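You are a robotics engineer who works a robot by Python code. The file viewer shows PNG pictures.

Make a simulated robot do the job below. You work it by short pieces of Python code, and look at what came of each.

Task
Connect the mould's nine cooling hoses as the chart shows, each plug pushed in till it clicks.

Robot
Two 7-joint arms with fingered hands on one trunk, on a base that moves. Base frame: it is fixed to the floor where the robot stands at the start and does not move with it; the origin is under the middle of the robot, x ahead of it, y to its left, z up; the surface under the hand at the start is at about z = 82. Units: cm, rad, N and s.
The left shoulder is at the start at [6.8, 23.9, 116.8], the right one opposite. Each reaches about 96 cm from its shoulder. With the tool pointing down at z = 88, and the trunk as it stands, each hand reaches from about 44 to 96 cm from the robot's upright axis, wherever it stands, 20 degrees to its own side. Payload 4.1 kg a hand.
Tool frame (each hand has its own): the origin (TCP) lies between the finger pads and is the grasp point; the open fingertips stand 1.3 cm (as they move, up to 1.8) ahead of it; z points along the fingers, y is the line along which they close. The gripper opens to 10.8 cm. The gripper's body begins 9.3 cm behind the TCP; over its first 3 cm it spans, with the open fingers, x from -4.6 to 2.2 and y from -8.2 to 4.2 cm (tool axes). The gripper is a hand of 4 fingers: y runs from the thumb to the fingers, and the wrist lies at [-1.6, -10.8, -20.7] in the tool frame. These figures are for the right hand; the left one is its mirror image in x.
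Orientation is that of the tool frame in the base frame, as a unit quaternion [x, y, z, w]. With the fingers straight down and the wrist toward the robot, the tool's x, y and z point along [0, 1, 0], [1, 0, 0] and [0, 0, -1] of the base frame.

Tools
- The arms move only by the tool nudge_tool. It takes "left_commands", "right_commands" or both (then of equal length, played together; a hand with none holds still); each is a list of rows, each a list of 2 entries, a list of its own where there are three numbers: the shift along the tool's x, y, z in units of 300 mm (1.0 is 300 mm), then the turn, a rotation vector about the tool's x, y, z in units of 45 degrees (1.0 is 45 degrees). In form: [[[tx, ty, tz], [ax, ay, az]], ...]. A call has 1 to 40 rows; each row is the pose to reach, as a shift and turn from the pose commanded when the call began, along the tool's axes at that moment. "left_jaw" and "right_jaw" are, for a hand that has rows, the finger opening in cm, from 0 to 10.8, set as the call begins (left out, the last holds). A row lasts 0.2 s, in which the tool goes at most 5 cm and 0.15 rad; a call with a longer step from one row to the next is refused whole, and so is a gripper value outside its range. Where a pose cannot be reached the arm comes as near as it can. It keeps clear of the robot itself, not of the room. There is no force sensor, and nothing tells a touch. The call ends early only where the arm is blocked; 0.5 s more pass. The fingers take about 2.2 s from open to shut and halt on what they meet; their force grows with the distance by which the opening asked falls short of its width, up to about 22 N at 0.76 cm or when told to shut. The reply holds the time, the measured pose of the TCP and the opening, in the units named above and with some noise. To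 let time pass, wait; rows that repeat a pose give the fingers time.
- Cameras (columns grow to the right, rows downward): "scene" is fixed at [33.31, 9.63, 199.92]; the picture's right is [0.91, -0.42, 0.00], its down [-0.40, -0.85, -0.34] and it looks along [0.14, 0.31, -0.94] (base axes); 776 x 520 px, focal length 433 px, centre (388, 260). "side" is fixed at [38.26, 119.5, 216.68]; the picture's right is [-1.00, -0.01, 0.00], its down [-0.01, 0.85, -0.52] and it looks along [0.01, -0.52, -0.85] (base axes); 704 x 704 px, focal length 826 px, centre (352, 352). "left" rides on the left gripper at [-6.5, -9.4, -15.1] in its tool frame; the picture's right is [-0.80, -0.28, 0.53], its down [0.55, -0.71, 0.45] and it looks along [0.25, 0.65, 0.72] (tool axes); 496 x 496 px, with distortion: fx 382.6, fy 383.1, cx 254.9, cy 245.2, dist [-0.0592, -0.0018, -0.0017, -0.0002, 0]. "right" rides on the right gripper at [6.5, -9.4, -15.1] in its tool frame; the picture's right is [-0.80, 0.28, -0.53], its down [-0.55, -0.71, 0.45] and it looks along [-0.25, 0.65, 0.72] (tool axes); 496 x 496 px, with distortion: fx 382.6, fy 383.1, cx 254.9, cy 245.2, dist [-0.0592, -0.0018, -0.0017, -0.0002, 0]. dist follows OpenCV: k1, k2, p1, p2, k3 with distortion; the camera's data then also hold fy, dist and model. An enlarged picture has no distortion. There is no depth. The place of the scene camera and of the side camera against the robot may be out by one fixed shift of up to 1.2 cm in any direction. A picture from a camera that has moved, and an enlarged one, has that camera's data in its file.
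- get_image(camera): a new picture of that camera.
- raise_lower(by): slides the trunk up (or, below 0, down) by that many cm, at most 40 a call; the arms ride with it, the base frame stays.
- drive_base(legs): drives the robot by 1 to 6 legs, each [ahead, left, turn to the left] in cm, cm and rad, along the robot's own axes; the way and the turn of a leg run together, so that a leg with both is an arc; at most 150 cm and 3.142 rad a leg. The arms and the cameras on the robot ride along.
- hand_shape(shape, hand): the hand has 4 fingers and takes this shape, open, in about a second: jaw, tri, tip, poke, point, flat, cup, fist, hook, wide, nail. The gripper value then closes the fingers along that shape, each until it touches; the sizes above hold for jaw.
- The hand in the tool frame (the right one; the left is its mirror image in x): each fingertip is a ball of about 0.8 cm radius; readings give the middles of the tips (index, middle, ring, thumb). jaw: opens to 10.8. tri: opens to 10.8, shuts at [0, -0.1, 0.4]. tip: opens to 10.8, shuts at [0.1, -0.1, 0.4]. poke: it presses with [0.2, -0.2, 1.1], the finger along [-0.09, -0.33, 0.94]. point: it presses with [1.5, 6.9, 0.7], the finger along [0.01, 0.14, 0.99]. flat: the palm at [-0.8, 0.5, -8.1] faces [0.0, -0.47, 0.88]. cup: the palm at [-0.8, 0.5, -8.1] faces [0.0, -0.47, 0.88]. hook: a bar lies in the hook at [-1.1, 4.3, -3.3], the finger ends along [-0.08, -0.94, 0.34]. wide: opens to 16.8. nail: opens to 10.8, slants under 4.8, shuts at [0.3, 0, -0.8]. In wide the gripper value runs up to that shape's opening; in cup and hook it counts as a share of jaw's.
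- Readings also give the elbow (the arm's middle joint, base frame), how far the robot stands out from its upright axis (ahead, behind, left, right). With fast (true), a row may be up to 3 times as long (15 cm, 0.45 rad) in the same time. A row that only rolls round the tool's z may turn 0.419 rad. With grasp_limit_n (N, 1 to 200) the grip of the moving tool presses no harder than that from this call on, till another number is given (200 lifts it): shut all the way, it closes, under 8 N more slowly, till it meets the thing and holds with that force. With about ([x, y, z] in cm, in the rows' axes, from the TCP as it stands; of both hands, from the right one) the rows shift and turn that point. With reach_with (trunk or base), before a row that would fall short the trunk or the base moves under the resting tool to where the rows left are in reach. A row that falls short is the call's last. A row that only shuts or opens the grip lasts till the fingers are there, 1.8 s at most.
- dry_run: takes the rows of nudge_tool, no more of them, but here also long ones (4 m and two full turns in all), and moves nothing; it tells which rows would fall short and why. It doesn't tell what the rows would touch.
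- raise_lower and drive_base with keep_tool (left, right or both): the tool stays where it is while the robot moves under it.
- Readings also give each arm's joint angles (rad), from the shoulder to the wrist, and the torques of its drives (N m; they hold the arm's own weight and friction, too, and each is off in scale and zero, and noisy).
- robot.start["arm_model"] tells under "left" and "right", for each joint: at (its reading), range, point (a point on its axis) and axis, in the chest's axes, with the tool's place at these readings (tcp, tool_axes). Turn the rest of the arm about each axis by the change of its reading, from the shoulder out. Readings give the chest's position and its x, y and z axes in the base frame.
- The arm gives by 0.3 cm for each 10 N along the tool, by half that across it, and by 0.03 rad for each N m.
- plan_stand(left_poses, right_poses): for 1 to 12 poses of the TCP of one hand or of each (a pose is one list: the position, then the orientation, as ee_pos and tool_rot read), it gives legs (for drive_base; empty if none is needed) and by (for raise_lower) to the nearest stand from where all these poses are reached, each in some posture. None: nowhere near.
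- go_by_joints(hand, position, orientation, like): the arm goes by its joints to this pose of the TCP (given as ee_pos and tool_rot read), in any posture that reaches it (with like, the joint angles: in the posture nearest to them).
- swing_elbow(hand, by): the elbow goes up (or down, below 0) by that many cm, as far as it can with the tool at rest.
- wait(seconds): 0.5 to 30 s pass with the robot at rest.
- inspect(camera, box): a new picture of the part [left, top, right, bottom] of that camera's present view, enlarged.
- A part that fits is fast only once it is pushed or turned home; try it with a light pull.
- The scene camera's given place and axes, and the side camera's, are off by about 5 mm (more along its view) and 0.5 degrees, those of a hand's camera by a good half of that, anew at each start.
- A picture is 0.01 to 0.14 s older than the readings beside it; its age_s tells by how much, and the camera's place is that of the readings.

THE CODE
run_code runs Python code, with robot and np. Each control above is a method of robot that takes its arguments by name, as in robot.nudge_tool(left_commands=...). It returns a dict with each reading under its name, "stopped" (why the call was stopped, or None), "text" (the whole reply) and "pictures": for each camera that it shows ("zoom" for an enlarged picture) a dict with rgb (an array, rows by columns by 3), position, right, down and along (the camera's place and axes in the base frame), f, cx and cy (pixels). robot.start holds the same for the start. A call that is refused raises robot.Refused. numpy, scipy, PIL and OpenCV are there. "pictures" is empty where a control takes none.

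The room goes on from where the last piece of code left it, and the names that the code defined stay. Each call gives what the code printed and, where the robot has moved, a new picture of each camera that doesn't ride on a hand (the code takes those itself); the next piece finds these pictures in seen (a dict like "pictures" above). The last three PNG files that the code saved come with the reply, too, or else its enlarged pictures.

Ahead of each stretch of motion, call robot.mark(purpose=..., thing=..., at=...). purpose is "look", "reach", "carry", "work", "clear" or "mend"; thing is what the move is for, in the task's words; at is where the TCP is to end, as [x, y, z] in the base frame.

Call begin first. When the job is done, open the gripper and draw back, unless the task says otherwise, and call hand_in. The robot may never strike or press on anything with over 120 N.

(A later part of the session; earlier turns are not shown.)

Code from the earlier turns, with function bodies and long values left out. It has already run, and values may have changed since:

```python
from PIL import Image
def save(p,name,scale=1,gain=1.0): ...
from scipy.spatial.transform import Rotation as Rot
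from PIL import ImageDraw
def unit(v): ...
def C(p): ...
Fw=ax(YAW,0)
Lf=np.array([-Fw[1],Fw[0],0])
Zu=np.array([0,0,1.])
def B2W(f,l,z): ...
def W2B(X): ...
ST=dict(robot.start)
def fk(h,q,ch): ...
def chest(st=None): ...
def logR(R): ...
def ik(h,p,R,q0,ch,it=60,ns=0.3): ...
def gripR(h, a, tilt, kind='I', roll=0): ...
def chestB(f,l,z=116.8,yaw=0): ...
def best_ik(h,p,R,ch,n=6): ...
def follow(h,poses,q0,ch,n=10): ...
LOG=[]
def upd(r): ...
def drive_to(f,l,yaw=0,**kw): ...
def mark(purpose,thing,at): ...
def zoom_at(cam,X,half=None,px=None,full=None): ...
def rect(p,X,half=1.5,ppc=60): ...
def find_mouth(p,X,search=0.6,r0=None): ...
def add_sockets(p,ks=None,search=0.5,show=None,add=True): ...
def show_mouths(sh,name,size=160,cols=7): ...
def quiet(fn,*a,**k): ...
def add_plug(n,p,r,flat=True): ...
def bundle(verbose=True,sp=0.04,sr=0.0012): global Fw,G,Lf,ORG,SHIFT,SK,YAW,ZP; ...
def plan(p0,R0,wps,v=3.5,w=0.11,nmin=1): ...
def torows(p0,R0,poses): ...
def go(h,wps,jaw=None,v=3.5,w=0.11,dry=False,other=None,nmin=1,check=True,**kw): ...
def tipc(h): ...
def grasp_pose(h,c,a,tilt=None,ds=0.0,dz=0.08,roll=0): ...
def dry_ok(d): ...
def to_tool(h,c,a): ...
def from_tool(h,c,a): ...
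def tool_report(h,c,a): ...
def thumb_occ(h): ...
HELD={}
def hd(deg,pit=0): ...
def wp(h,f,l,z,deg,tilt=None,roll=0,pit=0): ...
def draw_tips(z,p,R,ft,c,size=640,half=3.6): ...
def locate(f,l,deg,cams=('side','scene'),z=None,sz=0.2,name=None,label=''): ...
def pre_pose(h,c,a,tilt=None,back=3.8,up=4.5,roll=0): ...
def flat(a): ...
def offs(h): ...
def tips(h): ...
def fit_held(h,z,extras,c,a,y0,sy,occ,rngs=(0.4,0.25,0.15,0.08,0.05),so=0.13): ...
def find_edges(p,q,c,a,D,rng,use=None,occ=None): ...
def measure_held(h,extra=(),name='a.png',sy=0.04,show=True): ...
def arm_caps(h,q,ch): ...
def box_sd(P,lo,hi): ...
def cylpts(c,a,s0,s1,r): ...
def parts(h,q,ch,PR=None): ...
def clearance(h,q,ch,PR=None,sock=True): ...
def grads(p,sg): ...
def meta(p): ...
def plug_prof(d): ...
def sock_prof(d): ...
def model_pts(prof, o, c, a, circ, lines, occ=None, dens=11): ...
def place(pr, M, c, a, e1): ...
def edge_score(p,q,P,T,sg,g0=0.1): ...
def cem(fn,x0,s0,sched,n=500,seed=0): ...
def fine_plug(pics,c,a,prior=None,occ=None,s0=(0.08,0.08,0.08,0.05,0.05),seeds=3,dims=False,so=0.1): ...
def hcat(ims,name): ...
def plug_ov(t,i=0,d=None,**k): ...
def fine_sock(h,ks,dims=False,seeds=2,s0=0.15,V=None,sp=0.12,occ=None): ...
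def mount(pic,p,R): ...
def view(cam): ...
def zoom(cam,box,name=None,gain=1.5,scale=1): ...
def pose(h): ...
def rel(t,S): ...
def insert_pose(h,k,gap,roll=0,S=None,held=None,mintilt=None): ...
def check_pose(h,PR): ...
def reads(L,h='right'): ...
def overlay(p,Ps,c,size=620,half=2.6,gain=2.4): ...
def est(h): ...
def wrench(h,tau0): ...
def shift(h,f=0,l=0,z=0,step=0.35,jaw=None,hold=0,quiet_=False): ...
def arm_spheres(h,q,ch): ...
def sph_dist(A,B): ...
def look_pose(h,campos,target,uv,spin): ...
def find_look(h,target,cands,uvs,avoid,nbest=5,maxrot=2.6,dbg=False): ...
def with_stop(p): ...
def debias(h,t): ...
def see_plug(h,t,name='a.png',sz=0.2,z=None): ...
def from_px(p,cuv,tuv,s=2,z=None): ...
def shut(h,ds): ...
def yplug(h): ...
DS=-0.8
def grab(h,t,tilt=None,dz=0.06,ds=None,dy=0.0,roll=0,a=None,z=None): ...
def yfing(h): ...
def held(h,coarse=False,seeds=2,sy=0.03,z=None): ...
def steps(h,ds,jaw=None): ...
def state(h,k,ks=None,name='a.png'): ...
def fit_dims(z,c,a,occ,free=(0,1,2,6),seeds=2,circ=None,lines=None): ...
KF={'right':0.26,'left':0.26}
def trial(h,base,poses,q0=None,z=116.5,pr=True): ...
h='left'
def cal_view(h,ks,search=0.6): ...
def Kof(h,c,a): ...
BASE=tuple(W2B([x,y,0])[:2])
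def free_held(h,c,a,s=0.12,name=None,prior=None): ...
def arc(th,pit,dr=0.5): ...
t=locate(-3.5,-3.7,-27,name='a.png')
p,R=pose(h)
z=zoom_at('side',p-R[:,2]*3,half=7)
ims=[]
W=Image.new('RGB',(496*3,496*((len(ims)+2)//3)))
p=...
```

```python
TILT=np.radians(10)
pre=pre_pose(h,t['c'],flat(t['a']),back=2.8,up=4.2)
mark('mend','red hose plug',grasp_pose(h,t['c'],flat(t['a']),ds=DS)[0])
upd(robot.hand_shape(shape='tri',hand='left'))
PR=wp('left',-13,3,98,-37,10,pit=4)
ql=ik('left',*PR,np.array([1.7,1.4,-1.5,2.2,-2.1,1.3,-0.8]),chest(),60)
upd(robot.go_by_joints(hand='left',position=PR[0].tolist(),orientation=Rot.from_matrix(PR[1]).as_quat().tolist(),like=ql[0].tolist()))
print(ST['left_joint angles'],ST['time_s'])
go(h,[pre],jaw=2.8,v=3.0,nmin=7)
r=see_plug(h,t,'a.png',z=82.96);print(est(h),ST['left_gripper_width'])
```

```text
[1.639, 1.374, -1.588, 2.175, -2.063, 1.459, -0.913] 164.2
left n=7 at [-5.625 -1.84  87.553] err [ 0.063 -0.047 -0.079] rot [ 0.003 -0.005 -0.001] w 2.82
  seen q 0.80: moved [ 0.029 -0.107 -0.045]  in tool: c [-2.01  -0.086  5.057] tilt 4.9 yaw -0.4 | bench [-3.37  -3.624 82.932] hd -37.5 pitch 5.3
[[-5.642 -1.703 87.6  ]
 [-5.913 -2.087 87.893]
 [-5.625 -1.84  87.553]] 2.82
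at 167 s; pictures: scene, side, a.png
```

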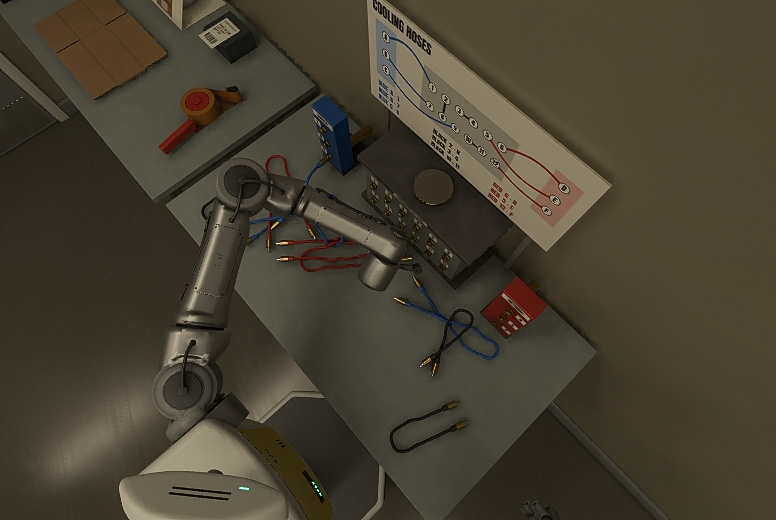

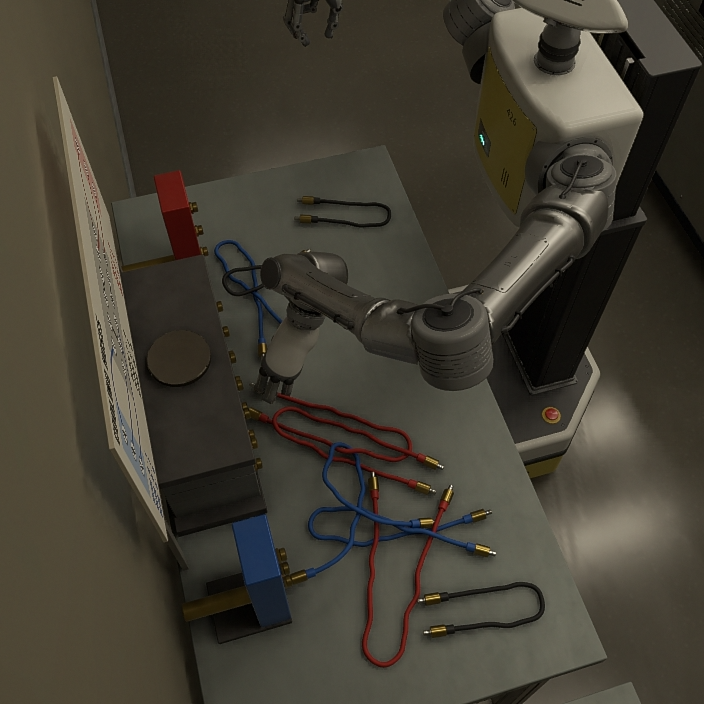

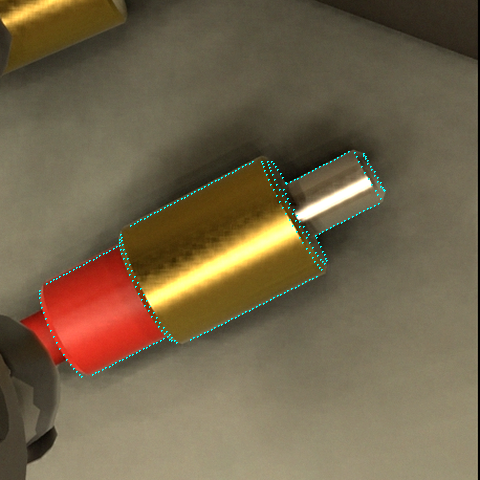

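```python
def ureport(h,t):
    ct,at=t['H'] if 'H' in t else HELD[h];sx=1 if h=='right' else -1;y0,x0=yfing(h);o=[]
    for x in (0.93,0,-1.0):
        P=ct+at*(x*sx-ct[0])/at[0];o.append((P[2]*0.48-0.87*(P[1]-y0-KF[h]))/0.48)
    print('    t %.1f depth at index, thumb, middle'%ST['time_s'],np.round(o,2),ST[h+'_fingertips'][:2],ST[h+'_fingertips'][3])
a=flat(r['a']);c=r['c'].copy()
g,R=grasp_pose(h,c,a,np.radians(7),ds=-0.75);g=g+R[:,1]*0.05;g[2]=83.1
tau0=np.array(ST[h+'_joint torques'])
go(h,[(g-a*0.3+Zu*2.0,R),(g+Zu*0.5,R),(g,R)],v=2.0,check=False)
upd(robot.nudge_tool(left_commands=[[[0,0,0],[0,0,0]]]*4,left_jaw=0))
print('force',wrench(h,tau0).round(1),est(h)[[0,2]])
HELD[h]=to_tool(h,c,r['a']);f1=free_held(h,c,r['a'],s=0.18);HELD[h]=f1['H'];ureport(h,f1)
upd(robot.wait(seconds=2.0))
f2=free_held(h,*from_tool(h,*HELD[h]));HELD[h]=f2['H'];ureport(h,f2);hcat([f1['ov'],f2['ov']],'a.png')
```

```text
left n=5 at [-4.034 -3.032 83.257] err [-0.063  0.067  0.157] rot [ 0.006  0.006 -0.   ] w 2.94
force [-1.6 -1.  -3.9] [[-3.979 -2.939 83.3  ]
 [-4.005 -3.061 83.218]]
  free q 0.78 K -0.03 w 1.14  in tool: c [-0.814 -0.223  0.337] tilt 3.7 yaw 0.0 | bench [-3.468 -3.753 82.976] hd -37.5 pitch 2.9
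    t 170.0 depth at index, thumb, middle [0.42 0.36 0.29] [[-1.04, 1.21, 0.41], [1.01, 1.15, 0.25]] [-0.04, -1.42, 0.31]
  free q 0.78 K 0.04 w 1.03  in tool: c [-0.839 -0.279  0.336] tilt 3.5 yaw -0.9 | bench [-3.534 -3.792 82.978] hd -38.4 pitch 3.0
    t 172.0 depth at index, thumb, middle [0.32 0.23 0.14] [[-1.04, 1.21, 0.41], [0.87, 1.02, 0.31]] [-0.03, -1.62, 0.29]
at 172 s; pictures: scene, side, a.png
```

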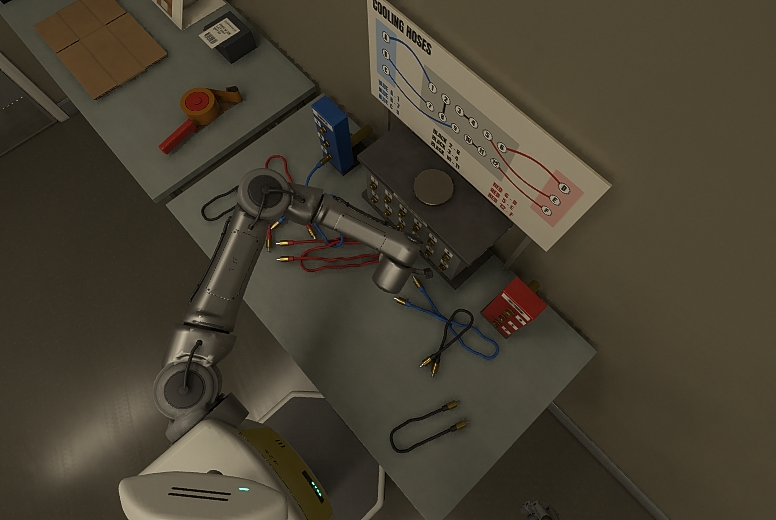

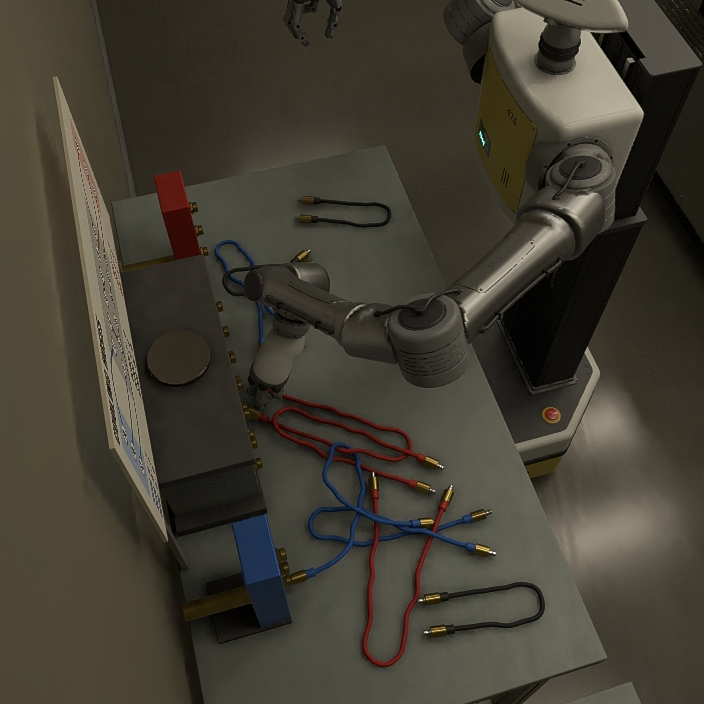

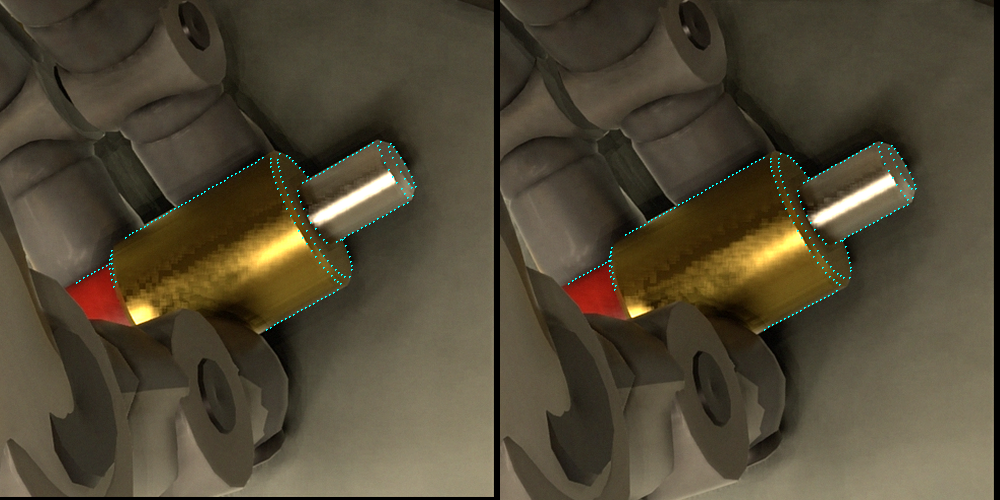

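```python
W=[wp('left',-6,-2,85.2,-37,7,pit=4),wp('left',-18,3.5,85.4,-34,7,pit=5)]
mark('work','red hose, out of the blue loop',W[-1][0])
go(h,W,v=2.6)
f2=free_held(h,*from_tool(h,*HELD[h]));HELD[h]=f2['H'];ureport(h,f2);hcat([f2['ov']],'a.png')
save(zoom_at('scene',B2W(-22,10,83),half=24),'b.png',1.5,1.6);save(zoom_at('side',B2W(-22,10,83),half=26),'c.png',1.3,1.6)
```

```text
left n=9 at [-17.998   3.681  85.084] err [ 0.002  0.181 -0.316] rot [-0.001 -0.002 -0.006] w 1.14
  free q 0.78 K 0.01 w 1.14  in tool: c [-0.812 -0.213  0.379] tilt 2.2 yaw 0.7 | bench [-17.397   3.012  84.883] hd -33.6 pitch 9.9
    t 174.3 depth at index, thumb, middle [0.37 0.35 0.33] [[-0.9, 1.3, 0.46], [0.97, 1.15, 0.34]] [-0.03, -1.62, 0.29]
at 175 s; pictures: scene, side, a.png, b.png, c.png
```

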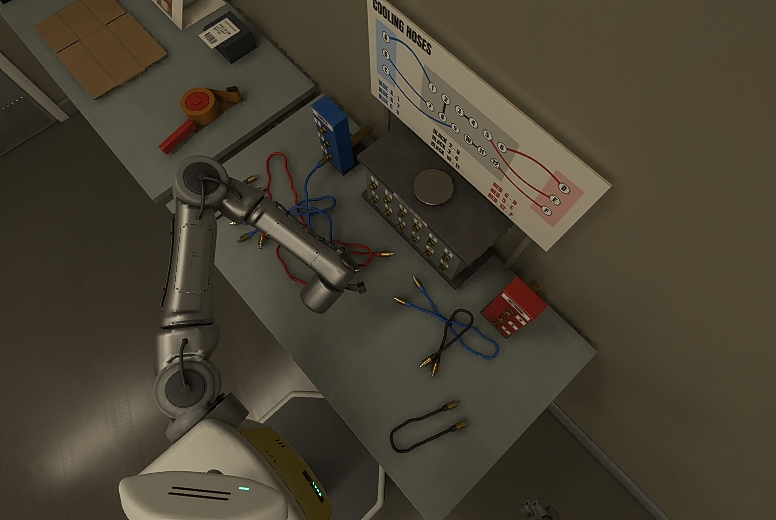

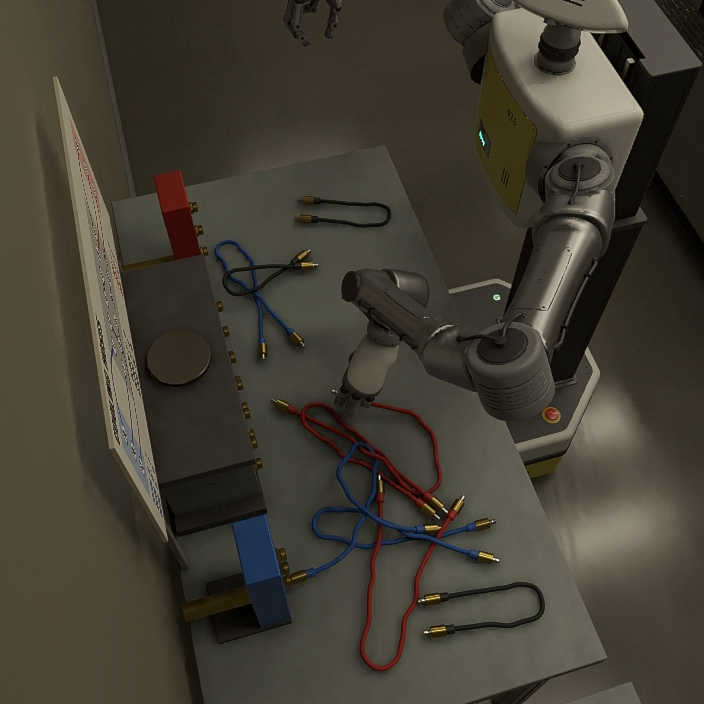

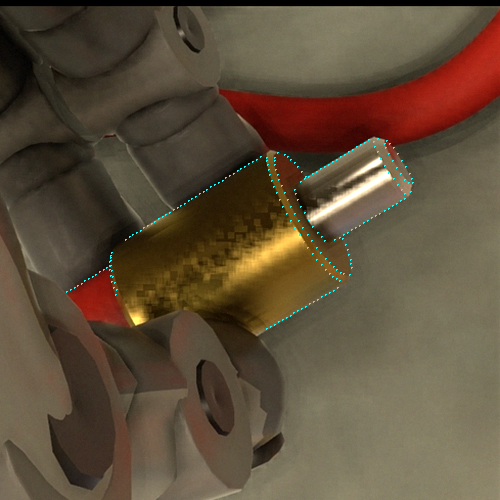

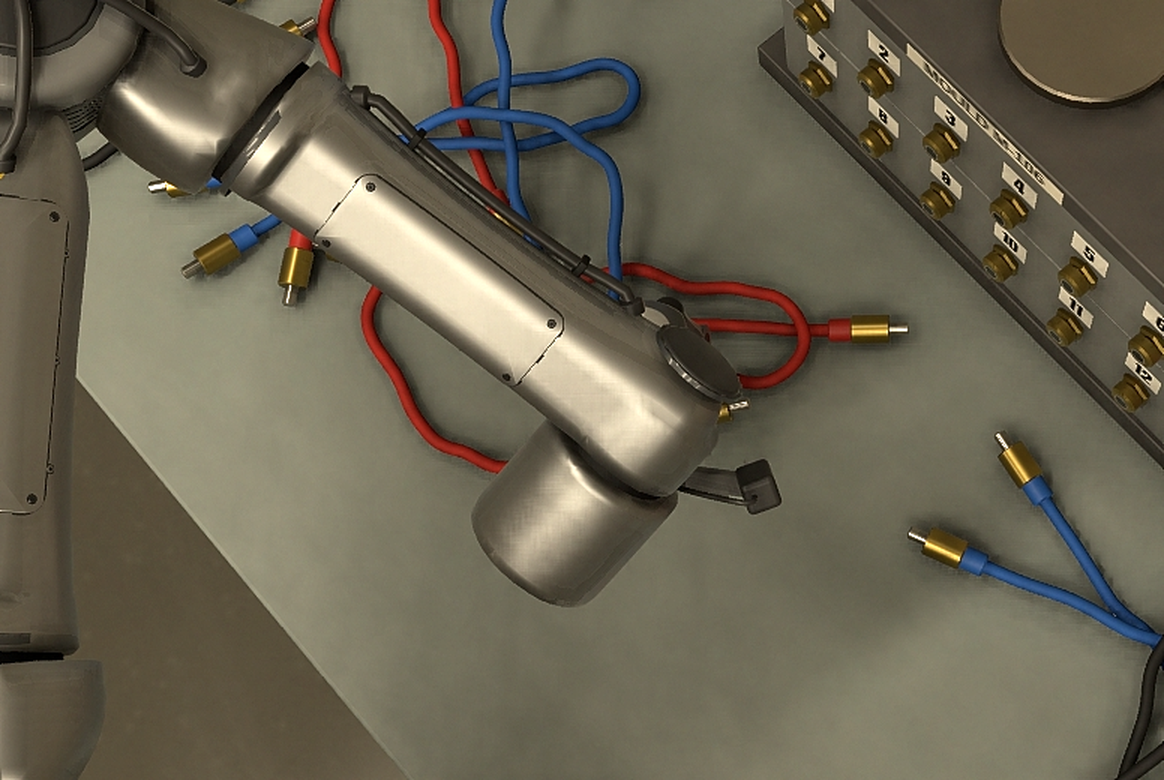

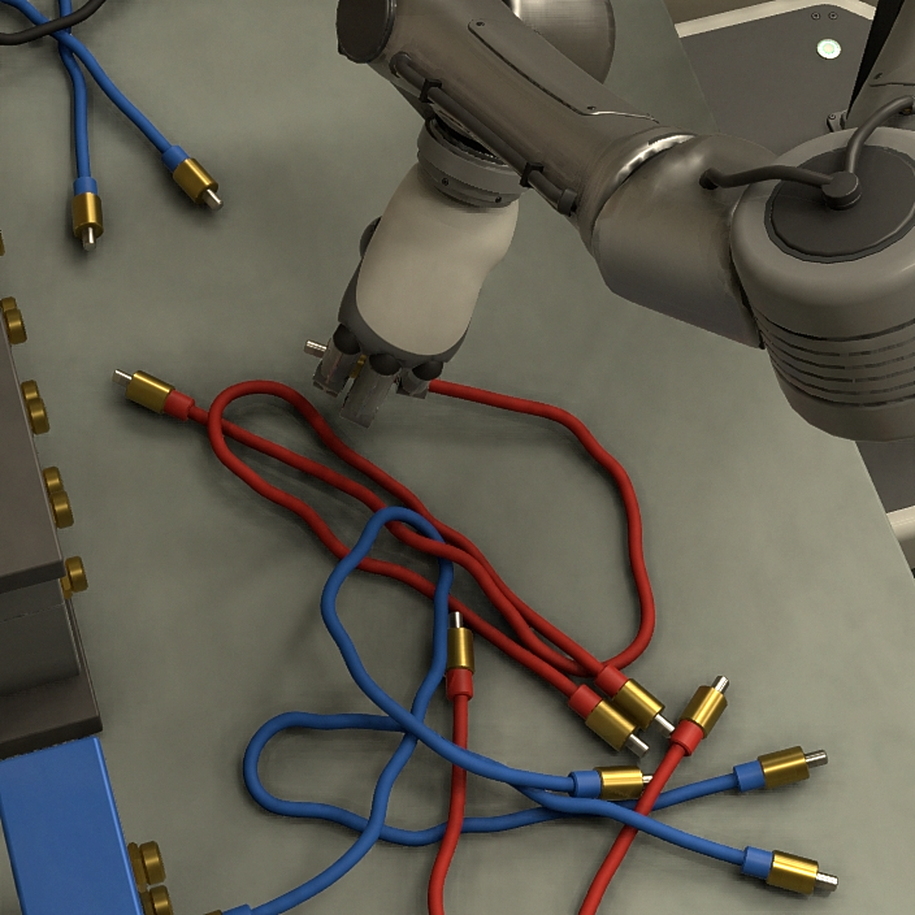

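```python
W=[wp('left',-26,-3,88,-68,2,pit=18),wp('left',-29,-1,101,-88,2,pit=56),wp('left',-27,6,115,-98,2,pit=84),wp('left',-23,10,131,-98,2,pit=89.9),wp('left',-22,10,148,-98,2,pit=89.9)]
W2=[wp('left',-34,-4,146,-98,2,pit=89.9),wp('left',-37,-22,120,-85,2,pit=65),wp('left',-33,-36,98,-45,2,pit=35),wp('left',-18,-36,88,-5,2,pit=10)]
trial(h,BASE,W+W2);go(h,W+W2,dry=True);
```

```text
[-26.  -3.  88.] err 0.239 mg 0.03 worst 0.239 0.03 [ 1.2  1.5 -1.4  2.5 -2.6  1.2 -1. ] elbow [-42.  31. 121.] 
  [-29.  -1. 101.] err 0.000 mg 0.16 worst 0.070 0.03 [ 0.1  2.1 -0.6  2.3 -2.2 -0.3 -1.3] elbow [-59.  32. 134.] 
  [-27.   6. 115.] err 0.000 mg 0.37 worst 0.000 0.20 [ 0.   2.2 -0.5  2.  -2.3 -1.1 -0.7] elbow [-59.  29. 138.] 
  [-23.  10. 131.] err 0.000 mg 0.32 worst 0.000 0.31 [ 0.3  2.2 -0.5  1.8 -2.4 -1.2 -0.2] elbow [-62.  28. 140.] 
  [-22.  10. 148.] err 0.000 mg 0.26 worst 0.000 0.26 [ 0.3  2.3 -0.2  1.5 -2.5 -1.2  0.3] elbow [-63.  26. 142.] 
  [-34.  -4. 146.] err 0.001 mg 0.14 worst 0.001 0.14 [ 1.   2.4 -0.5  2.1 -2.5 -0.8  0.4] elbow [-74.  25. 139.] 
  [-37. -22. 120.] err 0.655 mg 0.03 worst 0.655 0.03 [-0.   2.2  0.9  2.5 -2.   0.5 -0.2] elbow [-59.  28. 140.] 
  [-33. -36.  98.] err 2.596 mg 0.03 worst 2.596 0.03 [-1.1  2.5  1.5  2.5 -1.7  2.   1.5] elbow [-40.  20. 138.] 
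  [-18. -36.  88.] err 1.935 mg 0.03 worst 1.935 0.03 [-1.1  2.5  1.3  1.9 -1.4  1.5  0.4] elbow [-39.  21. 136.] 
60 rows: left hand would fall short: row 4, 5, 6, 7, 8, 9, 10, 11, 12, 13, 14, 15, 26, 27, 28, 29, 30, 31, 32, 33, 34, 35, 36, 37, 38, 39, 40 (row 4: joint 4 at its end (1 is at the shoulder); short by 2.8 cm and 0.192 rad; another posture of the arm reaches the last pose; with reach_with the robot looks for a place from which the rows are in reach)
left fingertips at the last pose, as now bent (base frame): [[51.6, 10.8, 88.0], [49.8, 10.3, 87.7], [46.9, 8.2, 94.7], [51.3, 7.9, 88.0]]
at 175 s; pictures: scene, side
```

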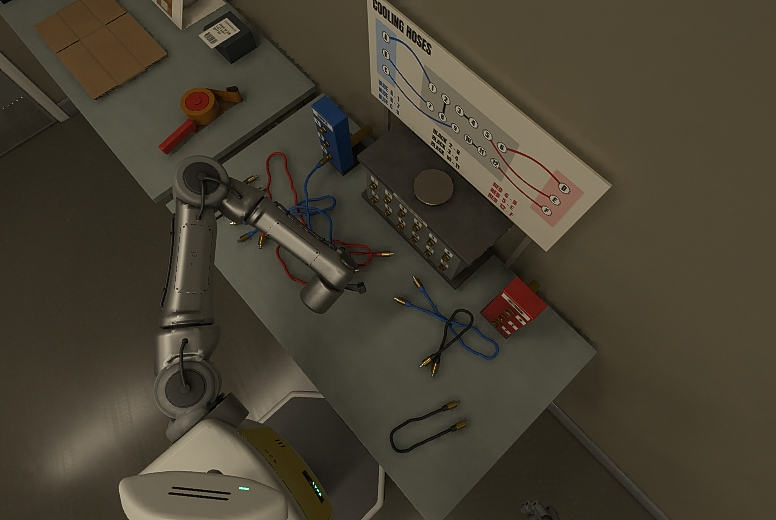

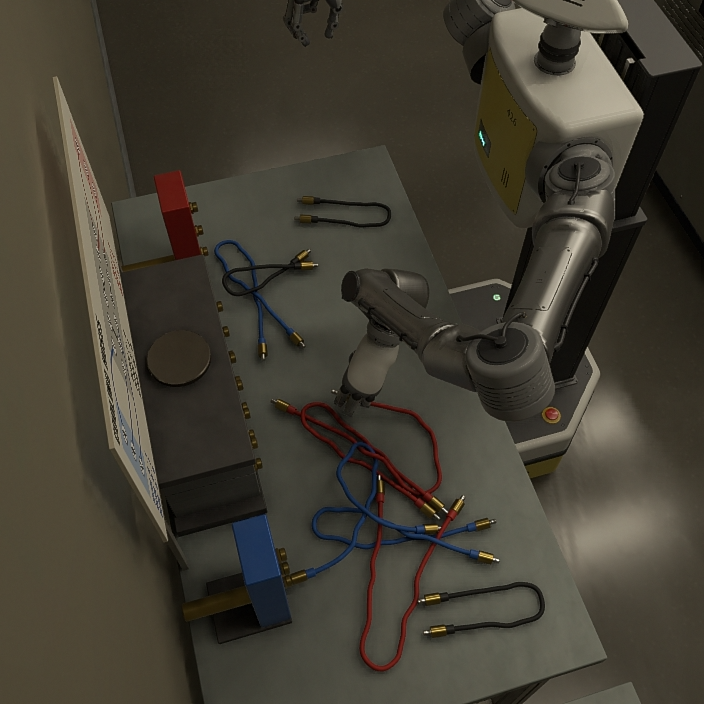

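```python
p,R=pose(h)
for base in [(-84,-27),(-92,-27)]:
    q0=ik(h,p,R,np.array(ST['left_joint angles']),chestB(*base),60,ns=0.05)[0];print(base,q0);trial(h,base,W+W2,q0)
```

```text
(-84, -27) [ 1.446  1.079 -1.688  1.691 -2.206  1.239 -0.955]
  [-26.  -3.  88.] err 0.000 mg 0.44 worst 0.000 0.44 [ 1.3  1.3 -1.5  2.1 -2.4  0.9 -1.2] elbow [-53.  27. 122.] 
  [-29.  -1. 101.] err 0.001 mg 0.19 worst 0.001 0.19 [ 0.3  1.4 -0.5  1.9 -1.   0.4 -2.8] elbow [-69.  34. 112.] 
  [-27.   6. 115.] err 0.000 mg 0.38 worst 0.001 0.22 [ 0.4  0.8  0.2  1.5 -1.1  1.2 -2.6] elbow [-62.  25.  95.] 
  [-23.  10. 131.] err 0.000 mg 0.56 worst 0.000 0.41 [ 0.7  1.   0.2  1.2 -1.   1.3 -2.4] elbow [-53.  25. 105.] 
  [-22.  10. 148.] err 0.000 mg 0.61 worst 0.000 0.57 [ 1.2  1.1 -0.   0.9 -1.   1.4 -2.3] elbow [-50.  25. 120.] 
  [-34.  -4. 146.] err 0.000 mg 0.82 worst 0.000 0.66 [ 0.9  1.2  0.1  1.7 -1.   1.  -1.9] elbow [-54.  28. 115.] 
  [-37. -22. 120.] err 0.001 mg 0.15 worst 0.001 0.15 [ 1.   1.2 -0.4  2.4 -1.9  0.9 -1.2] elbow [-54.  28. 116.] 
  [-33. -36.  98.] err 0.000 mg 0.43 worst 0.001 0.07 [ 1.9  0.4 -1.7  2.  -2.1  1.6 -0. ] elbow [-39.  -9. 132.] 
  [-18. -36.  88.] err 0.000 mg 0.38 worst 0.000 0.38 [ 1.8 -0.  -1.9  0.7 -1.5  1.6 -0.6] elbow [-40. -20. 121.] 
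(-92, -27) [ 1.445  0.952 -1.67   1.363 -2.123  1.14  -1.145]
  [-26.  -3.  88.] err 0.000 mg 0.63 worst 0.000 0.63 [ 1.4  1.2 -1.5  1.8 -2.2  0.8 -1.4] elbow [-58.  25. 121.] 
  [-29.  -1. 101.] err 0.001 mg 0.19 worst 0.001 0.19 [ 0.5  1.3 -0.6  1.7 -1.   0.5 -2.8] elbow [-70.  31. 109.] 
  [-27.   6. 115.] err 0.000 mg 0.26 worst 0.001 0.19 [ 0.6  0.8  0.1  1.2 -1.1  1.3 -2.7] elbow [-63.  23.  98.] 
  [-23.  10. 131.] err 0.000 mg 0.38 worst 0.000 0.28 [ 1.   0.9  0.1  0.9 -1.1  1.4 -2.6] elbow [-56.  22. 109.] 
  [-22.  10. 148.] err 0.001 mg 0.40 worst 0.001 0.40 [ 1.5  1.  -0.2  0.5 -1.   1.5 -2.6] elbow [-53.  19. 126.] 
  [-34.  -4. 146.] err 0.000 mg 0.95 worst 0.000 0.48 [ 1.1  1.1 -0.1  1.5 -1.   1.1 -2. ] elbow [-58.  25. 116.] 
  [-37. -22. 120.] err 0.000 mg 0.40 worst 0.000 0.40 [ 1.   1.1 -0.5  2.1 -1.9  0.8 -1.4] elbow [-59.  26. 115.] 
  [-33. -36.  98.] err 0.000 mg 0.46 worst 0.000 0.31 [ 1.8  0.4 -1.5  1.8 -2.2  1.6 -0.3] elbow [-46.  -4. 127.] 
  [-18. -36.  88.] err 0.395 mg 0.03 worst 0.395 0.03 [ 1.6 -0.3 -1.7  0.1 -1.8  1.6 -1.1] elbow [-54. -28. 113.]
at 175 s; pictures: none, as the robot has not moved
```

```python
mark('work','red hose, out of the blue loop',B2W(-21,0,84.4))
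go(h,[wp('left',-21,0,84.5,-52,7,pit=24)],v=2.0,check=False)
f2=free_held(h,*from_tool(h,*HELD[h]));HELD[h]=f2['H'];ureport(h,f2);ims=[f2['ov']]
drive_to(-84,-27,keep_tool='left')
f2=free_held(h,*from_tool(h,*HELD[h]));HELD[h]=f2['H'];ureport(h,f2);ims.append(f2['ov']);hcat(ims,'a.png')
print(W2B(pose(h)[0]),ST['left_joint angles'])
save(zoom_at('side',B2W(-22,10,83),half=26),'c.png',1.3,1.6)
```

```text
left n=7 at [-21.027  -0.169  84.699] err [-0.027 -0.169  0.199] rot [-0.002  0.     0.005] w 1.03
  free q 0.74 K 0.08 w 1.03  in tool: c [-0.818 -0.175  0.453] tilt 4.9 yaw -0.3 | bench [-20.586  -1.011  84.733] hd -52.0 pitch 26.1
    t 176.6 depth at index, thumb, middle [0.35 0.26 0.17] [[-0.96, 1.15, 0.43], [0.85, 1.15, 0.36]] [0.04, -1.52, 0.25]
base [-83.712 -27.673   0.   ] 0.0046927528717912725
  free q 0.74 K 0.07 w 1.03  in tool: c [-0.796 -0.216  0.569] tilt 10.2 yaw -0.9 | bench [-20.31   -0.947  84.495] hd -52.6 pitch 21.0
    t 181.4 depth at index, thumb, middle [0.5  0.31 0.1 ] [[-0.91, 1.16, 0.39], [0.85, 1.15, 0.36]] [0.06, -1.62, 0.28]
[-20.745  -0.048  84.568] [1.405, 1.244, -1.742, 1.988, -2.608, 0.895, -0.691]
at 183 s; pictures: scene, side, a.png, c.png
```

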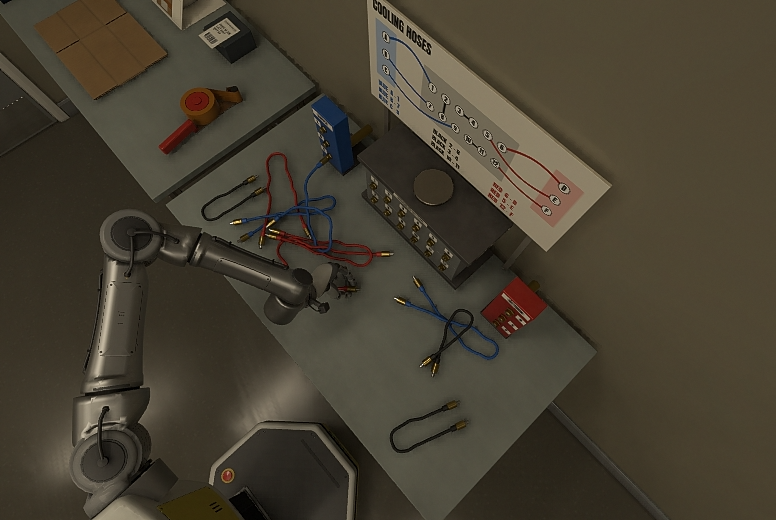

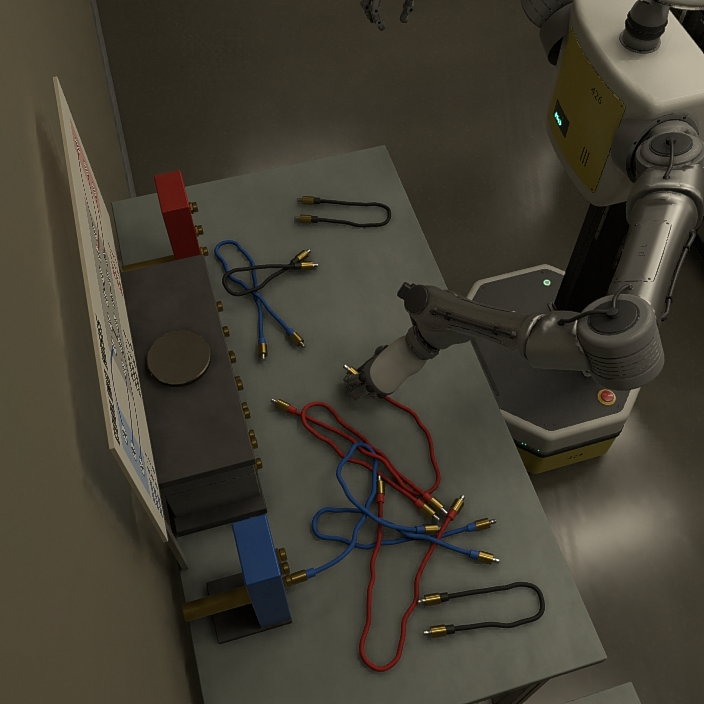

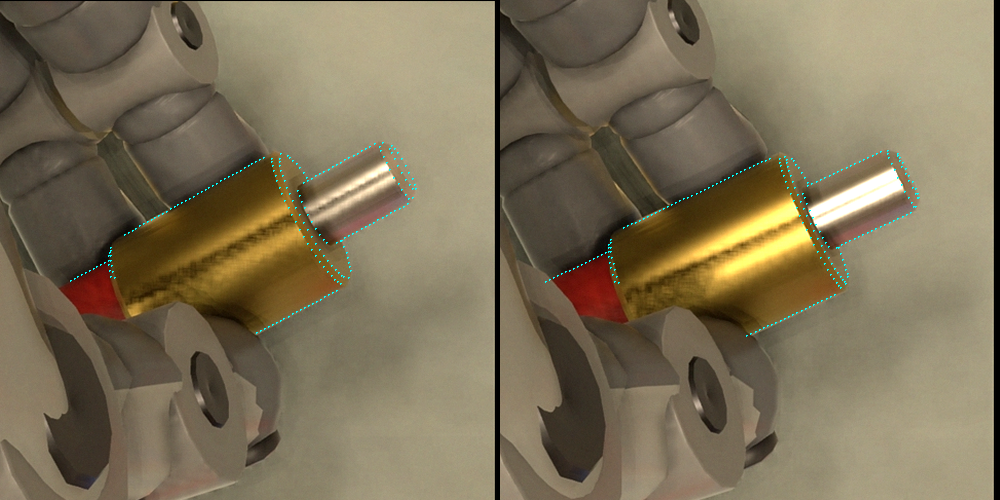

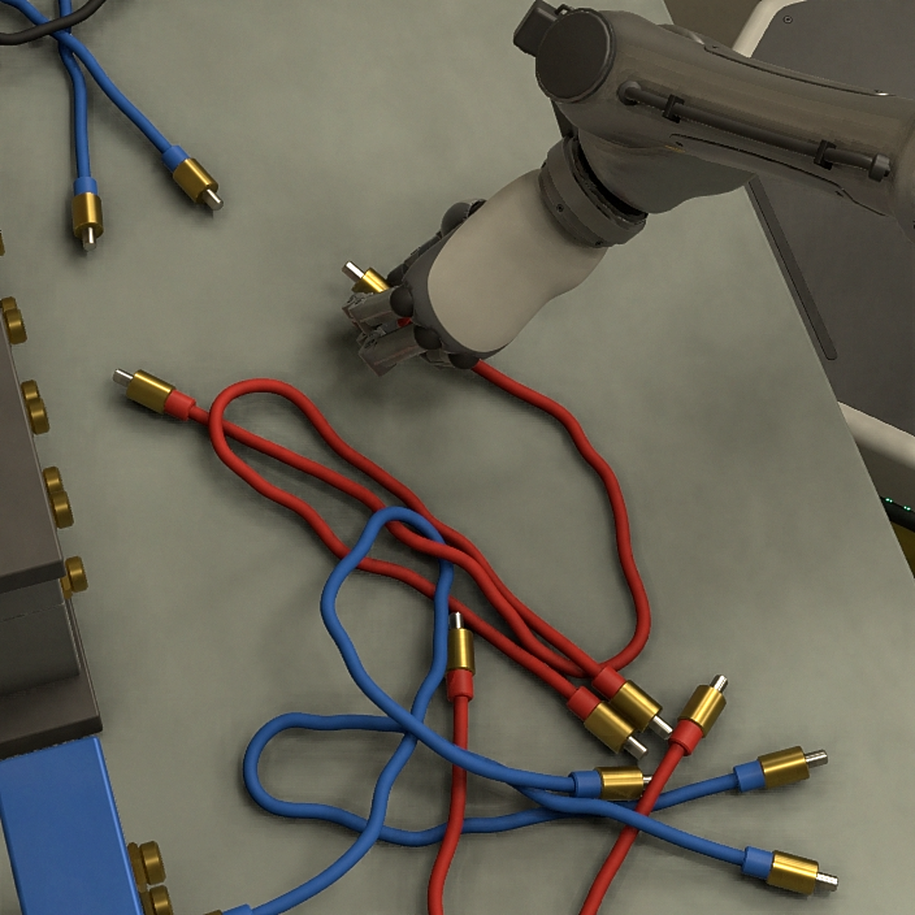

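```python
x,y,th=ST['robot x, y, heading'];BASE=tuple(W2B([x,y,0])[:2])
W=[wp('left',-25,-3,89,-68,11,pit=24),wp('left',-29,-1,101,-88,10,pit=56),wp('left',-27,6,115,-96,9,pit=82),wp('left',-24,10,131,-96,8,pit=88),wp('left',-24,9,149,-96,8,pit=89)]
mark('work','red hose, out of the blue loop',W[-1][0])
go(h,W,v=4.3,w=0.135)
zs=zoom_at('scene',B2W(-22,10,105),half=38);zd=zoom_at('side',B2W(-22,10,105),half=38);V=view(h);zh=zoom_at(h,from_tool(h,*HELD[h])[0],half=3)
print(ST['time_s'],ST['left_joint angles'],ST['left_fingertips'])
save(zs,'b.png',1.5,1.6);save(zd,'c.png',1.3,1.6);save(zh,'a.png',1,1.5)
```

```text
left n=21 at [-24.111   9.168 149.253] err [-0.111  0.168  0.253] rot [-0.002 -0.001 -0.003] w 1.03
187.8 [2.332, 1.62, -1.974, 1.271, -2.883, -0.993, 0.461] [[-0.91, 1.16, 0.39], [1.01, 1.04, 0.44], [2.71, -0.41, -7.11], [0.06, -1.62, 0.28]]
at 190 s; pictures: scene, side, b.png, c.png, a.png
```

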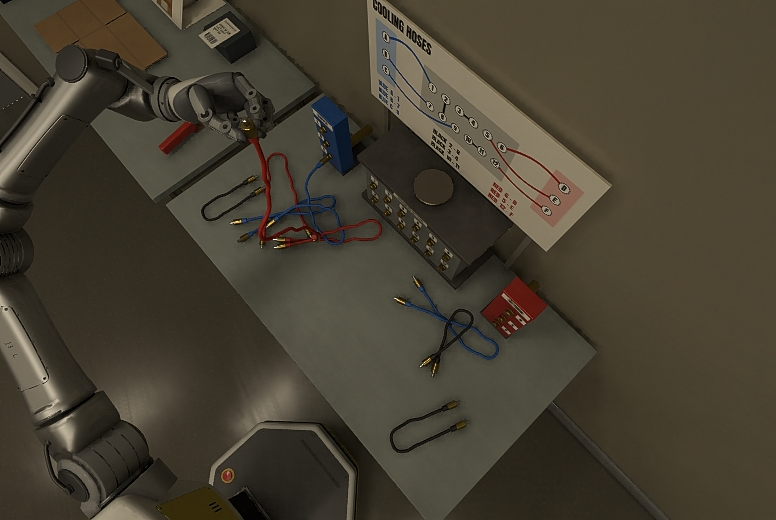

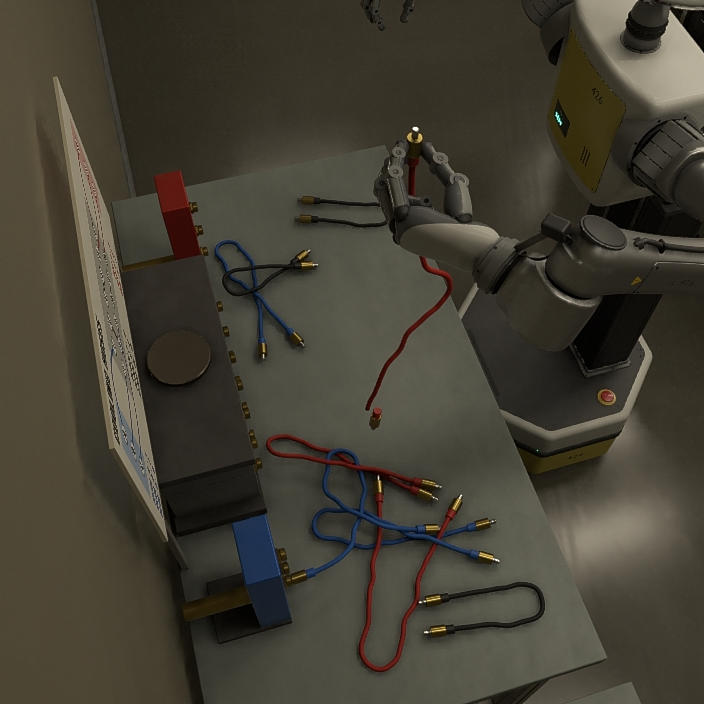

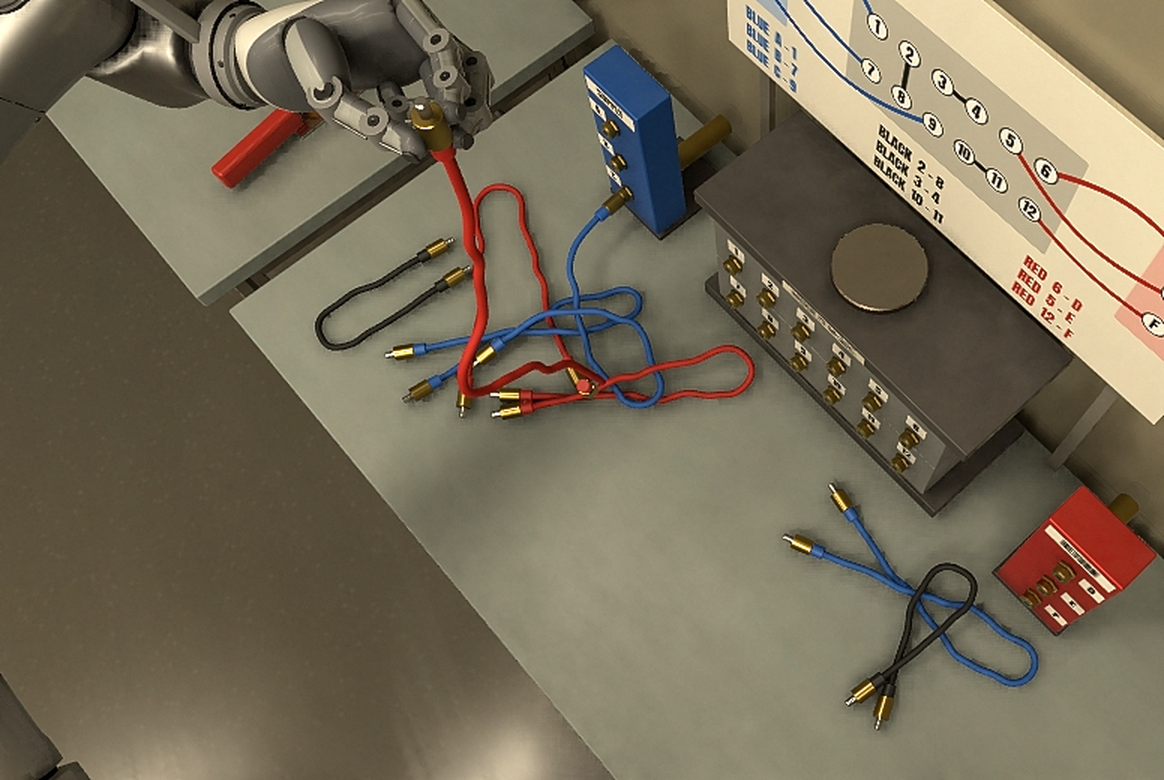

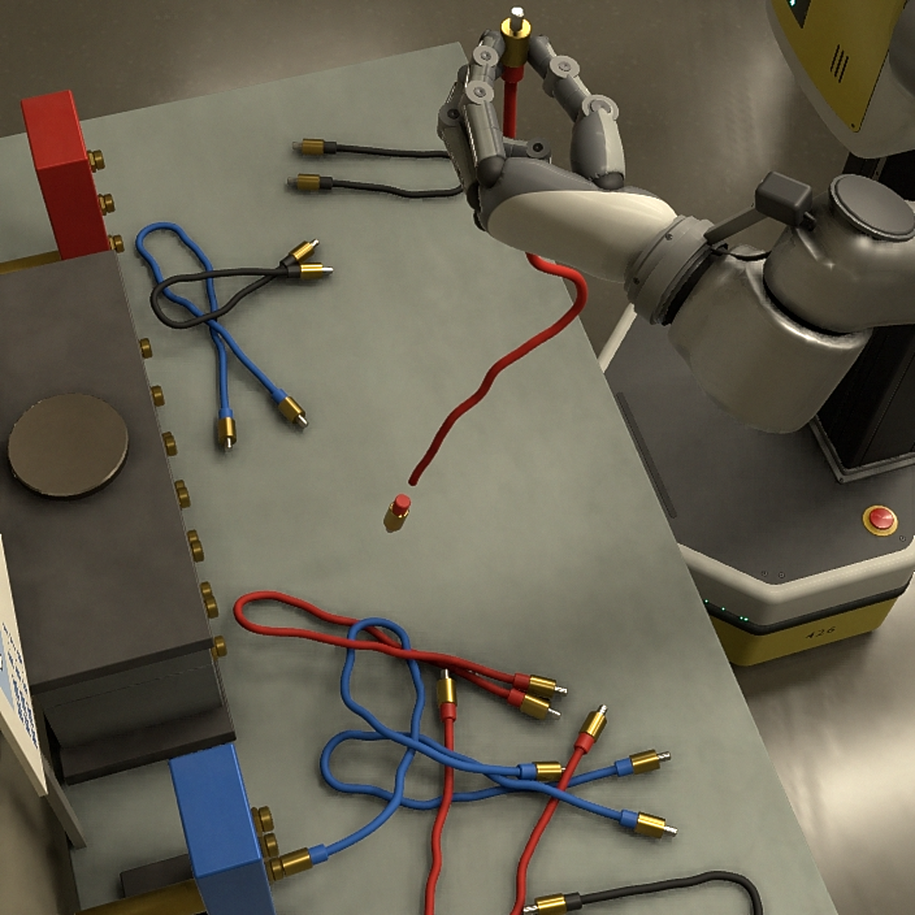

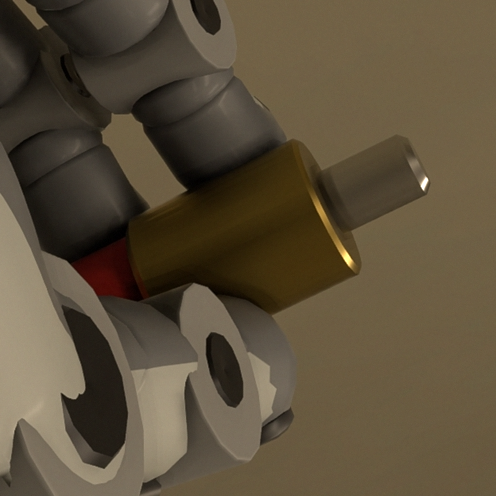

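```python
W=[wp('left',-31,-4,145,-96,7,pit=89),wp('left',-35,-12,132,-96,7,pit=86),wp('left',-38,-26,112,-92,7,pit=70),wp('left',-33,-36,97,-55,7,pit=48),wp('left',-25,-37,87,-12,7,pit=22)]
mark('carry','red hose to F',insert_pose(h,'F',2.2)[0])
go(h,W,v=4.3,w=0.135)
zs=zoom_at('scene',B2W(-22,-15,85),half=34);zd=zoom_at('side',B2W(-22,-15,85),half=34)
print(ST['time_s'],ST['left_joint angles'],ST['left_fingertips'])
f2=free_held(h,*from_tool(h,*HELD[h]));HELD[h]=f2['H'];ureport(h,f2);hcat([f2['ov']],'a.png')
save(zs,'b.png',1.5,1.6);save(zd,'c.png',1.3,1.6)
```

```text
left n=28 at [-24.579 -37.209  86.714] err [ 0.421 -0.209 -0.286] rot [-0.001 -0.     0.002] w 0.0
197.6 [1.84, 0.087, -1.927, 1.714, 1.367, -1.587, -2.742] [[-1.1, 0.47, 0.52], [1.16, -0.78, -0.31], [2.71, -0.41, -7.11], [-0.3, 0.17, 0.13]]
  free q 0.32 K 0.42 w 0.00  in tool: c [-0.704  0.153 -0.013] tilt 10.5 yaw 24.4 | bench [-23.951 -37.185  87.067] hd 13.7 pitch 16.8
    t 197.6 depth at index, thumb, middle [-1.42 -0.82 -0.17] [[-1.1, 0.47, 0.52], [1.16, -0.78, -0.31]] [-0.3, 0.17, 0.13]
at 198 s; pictures: scene, side, a.png, b.png, c.png
```

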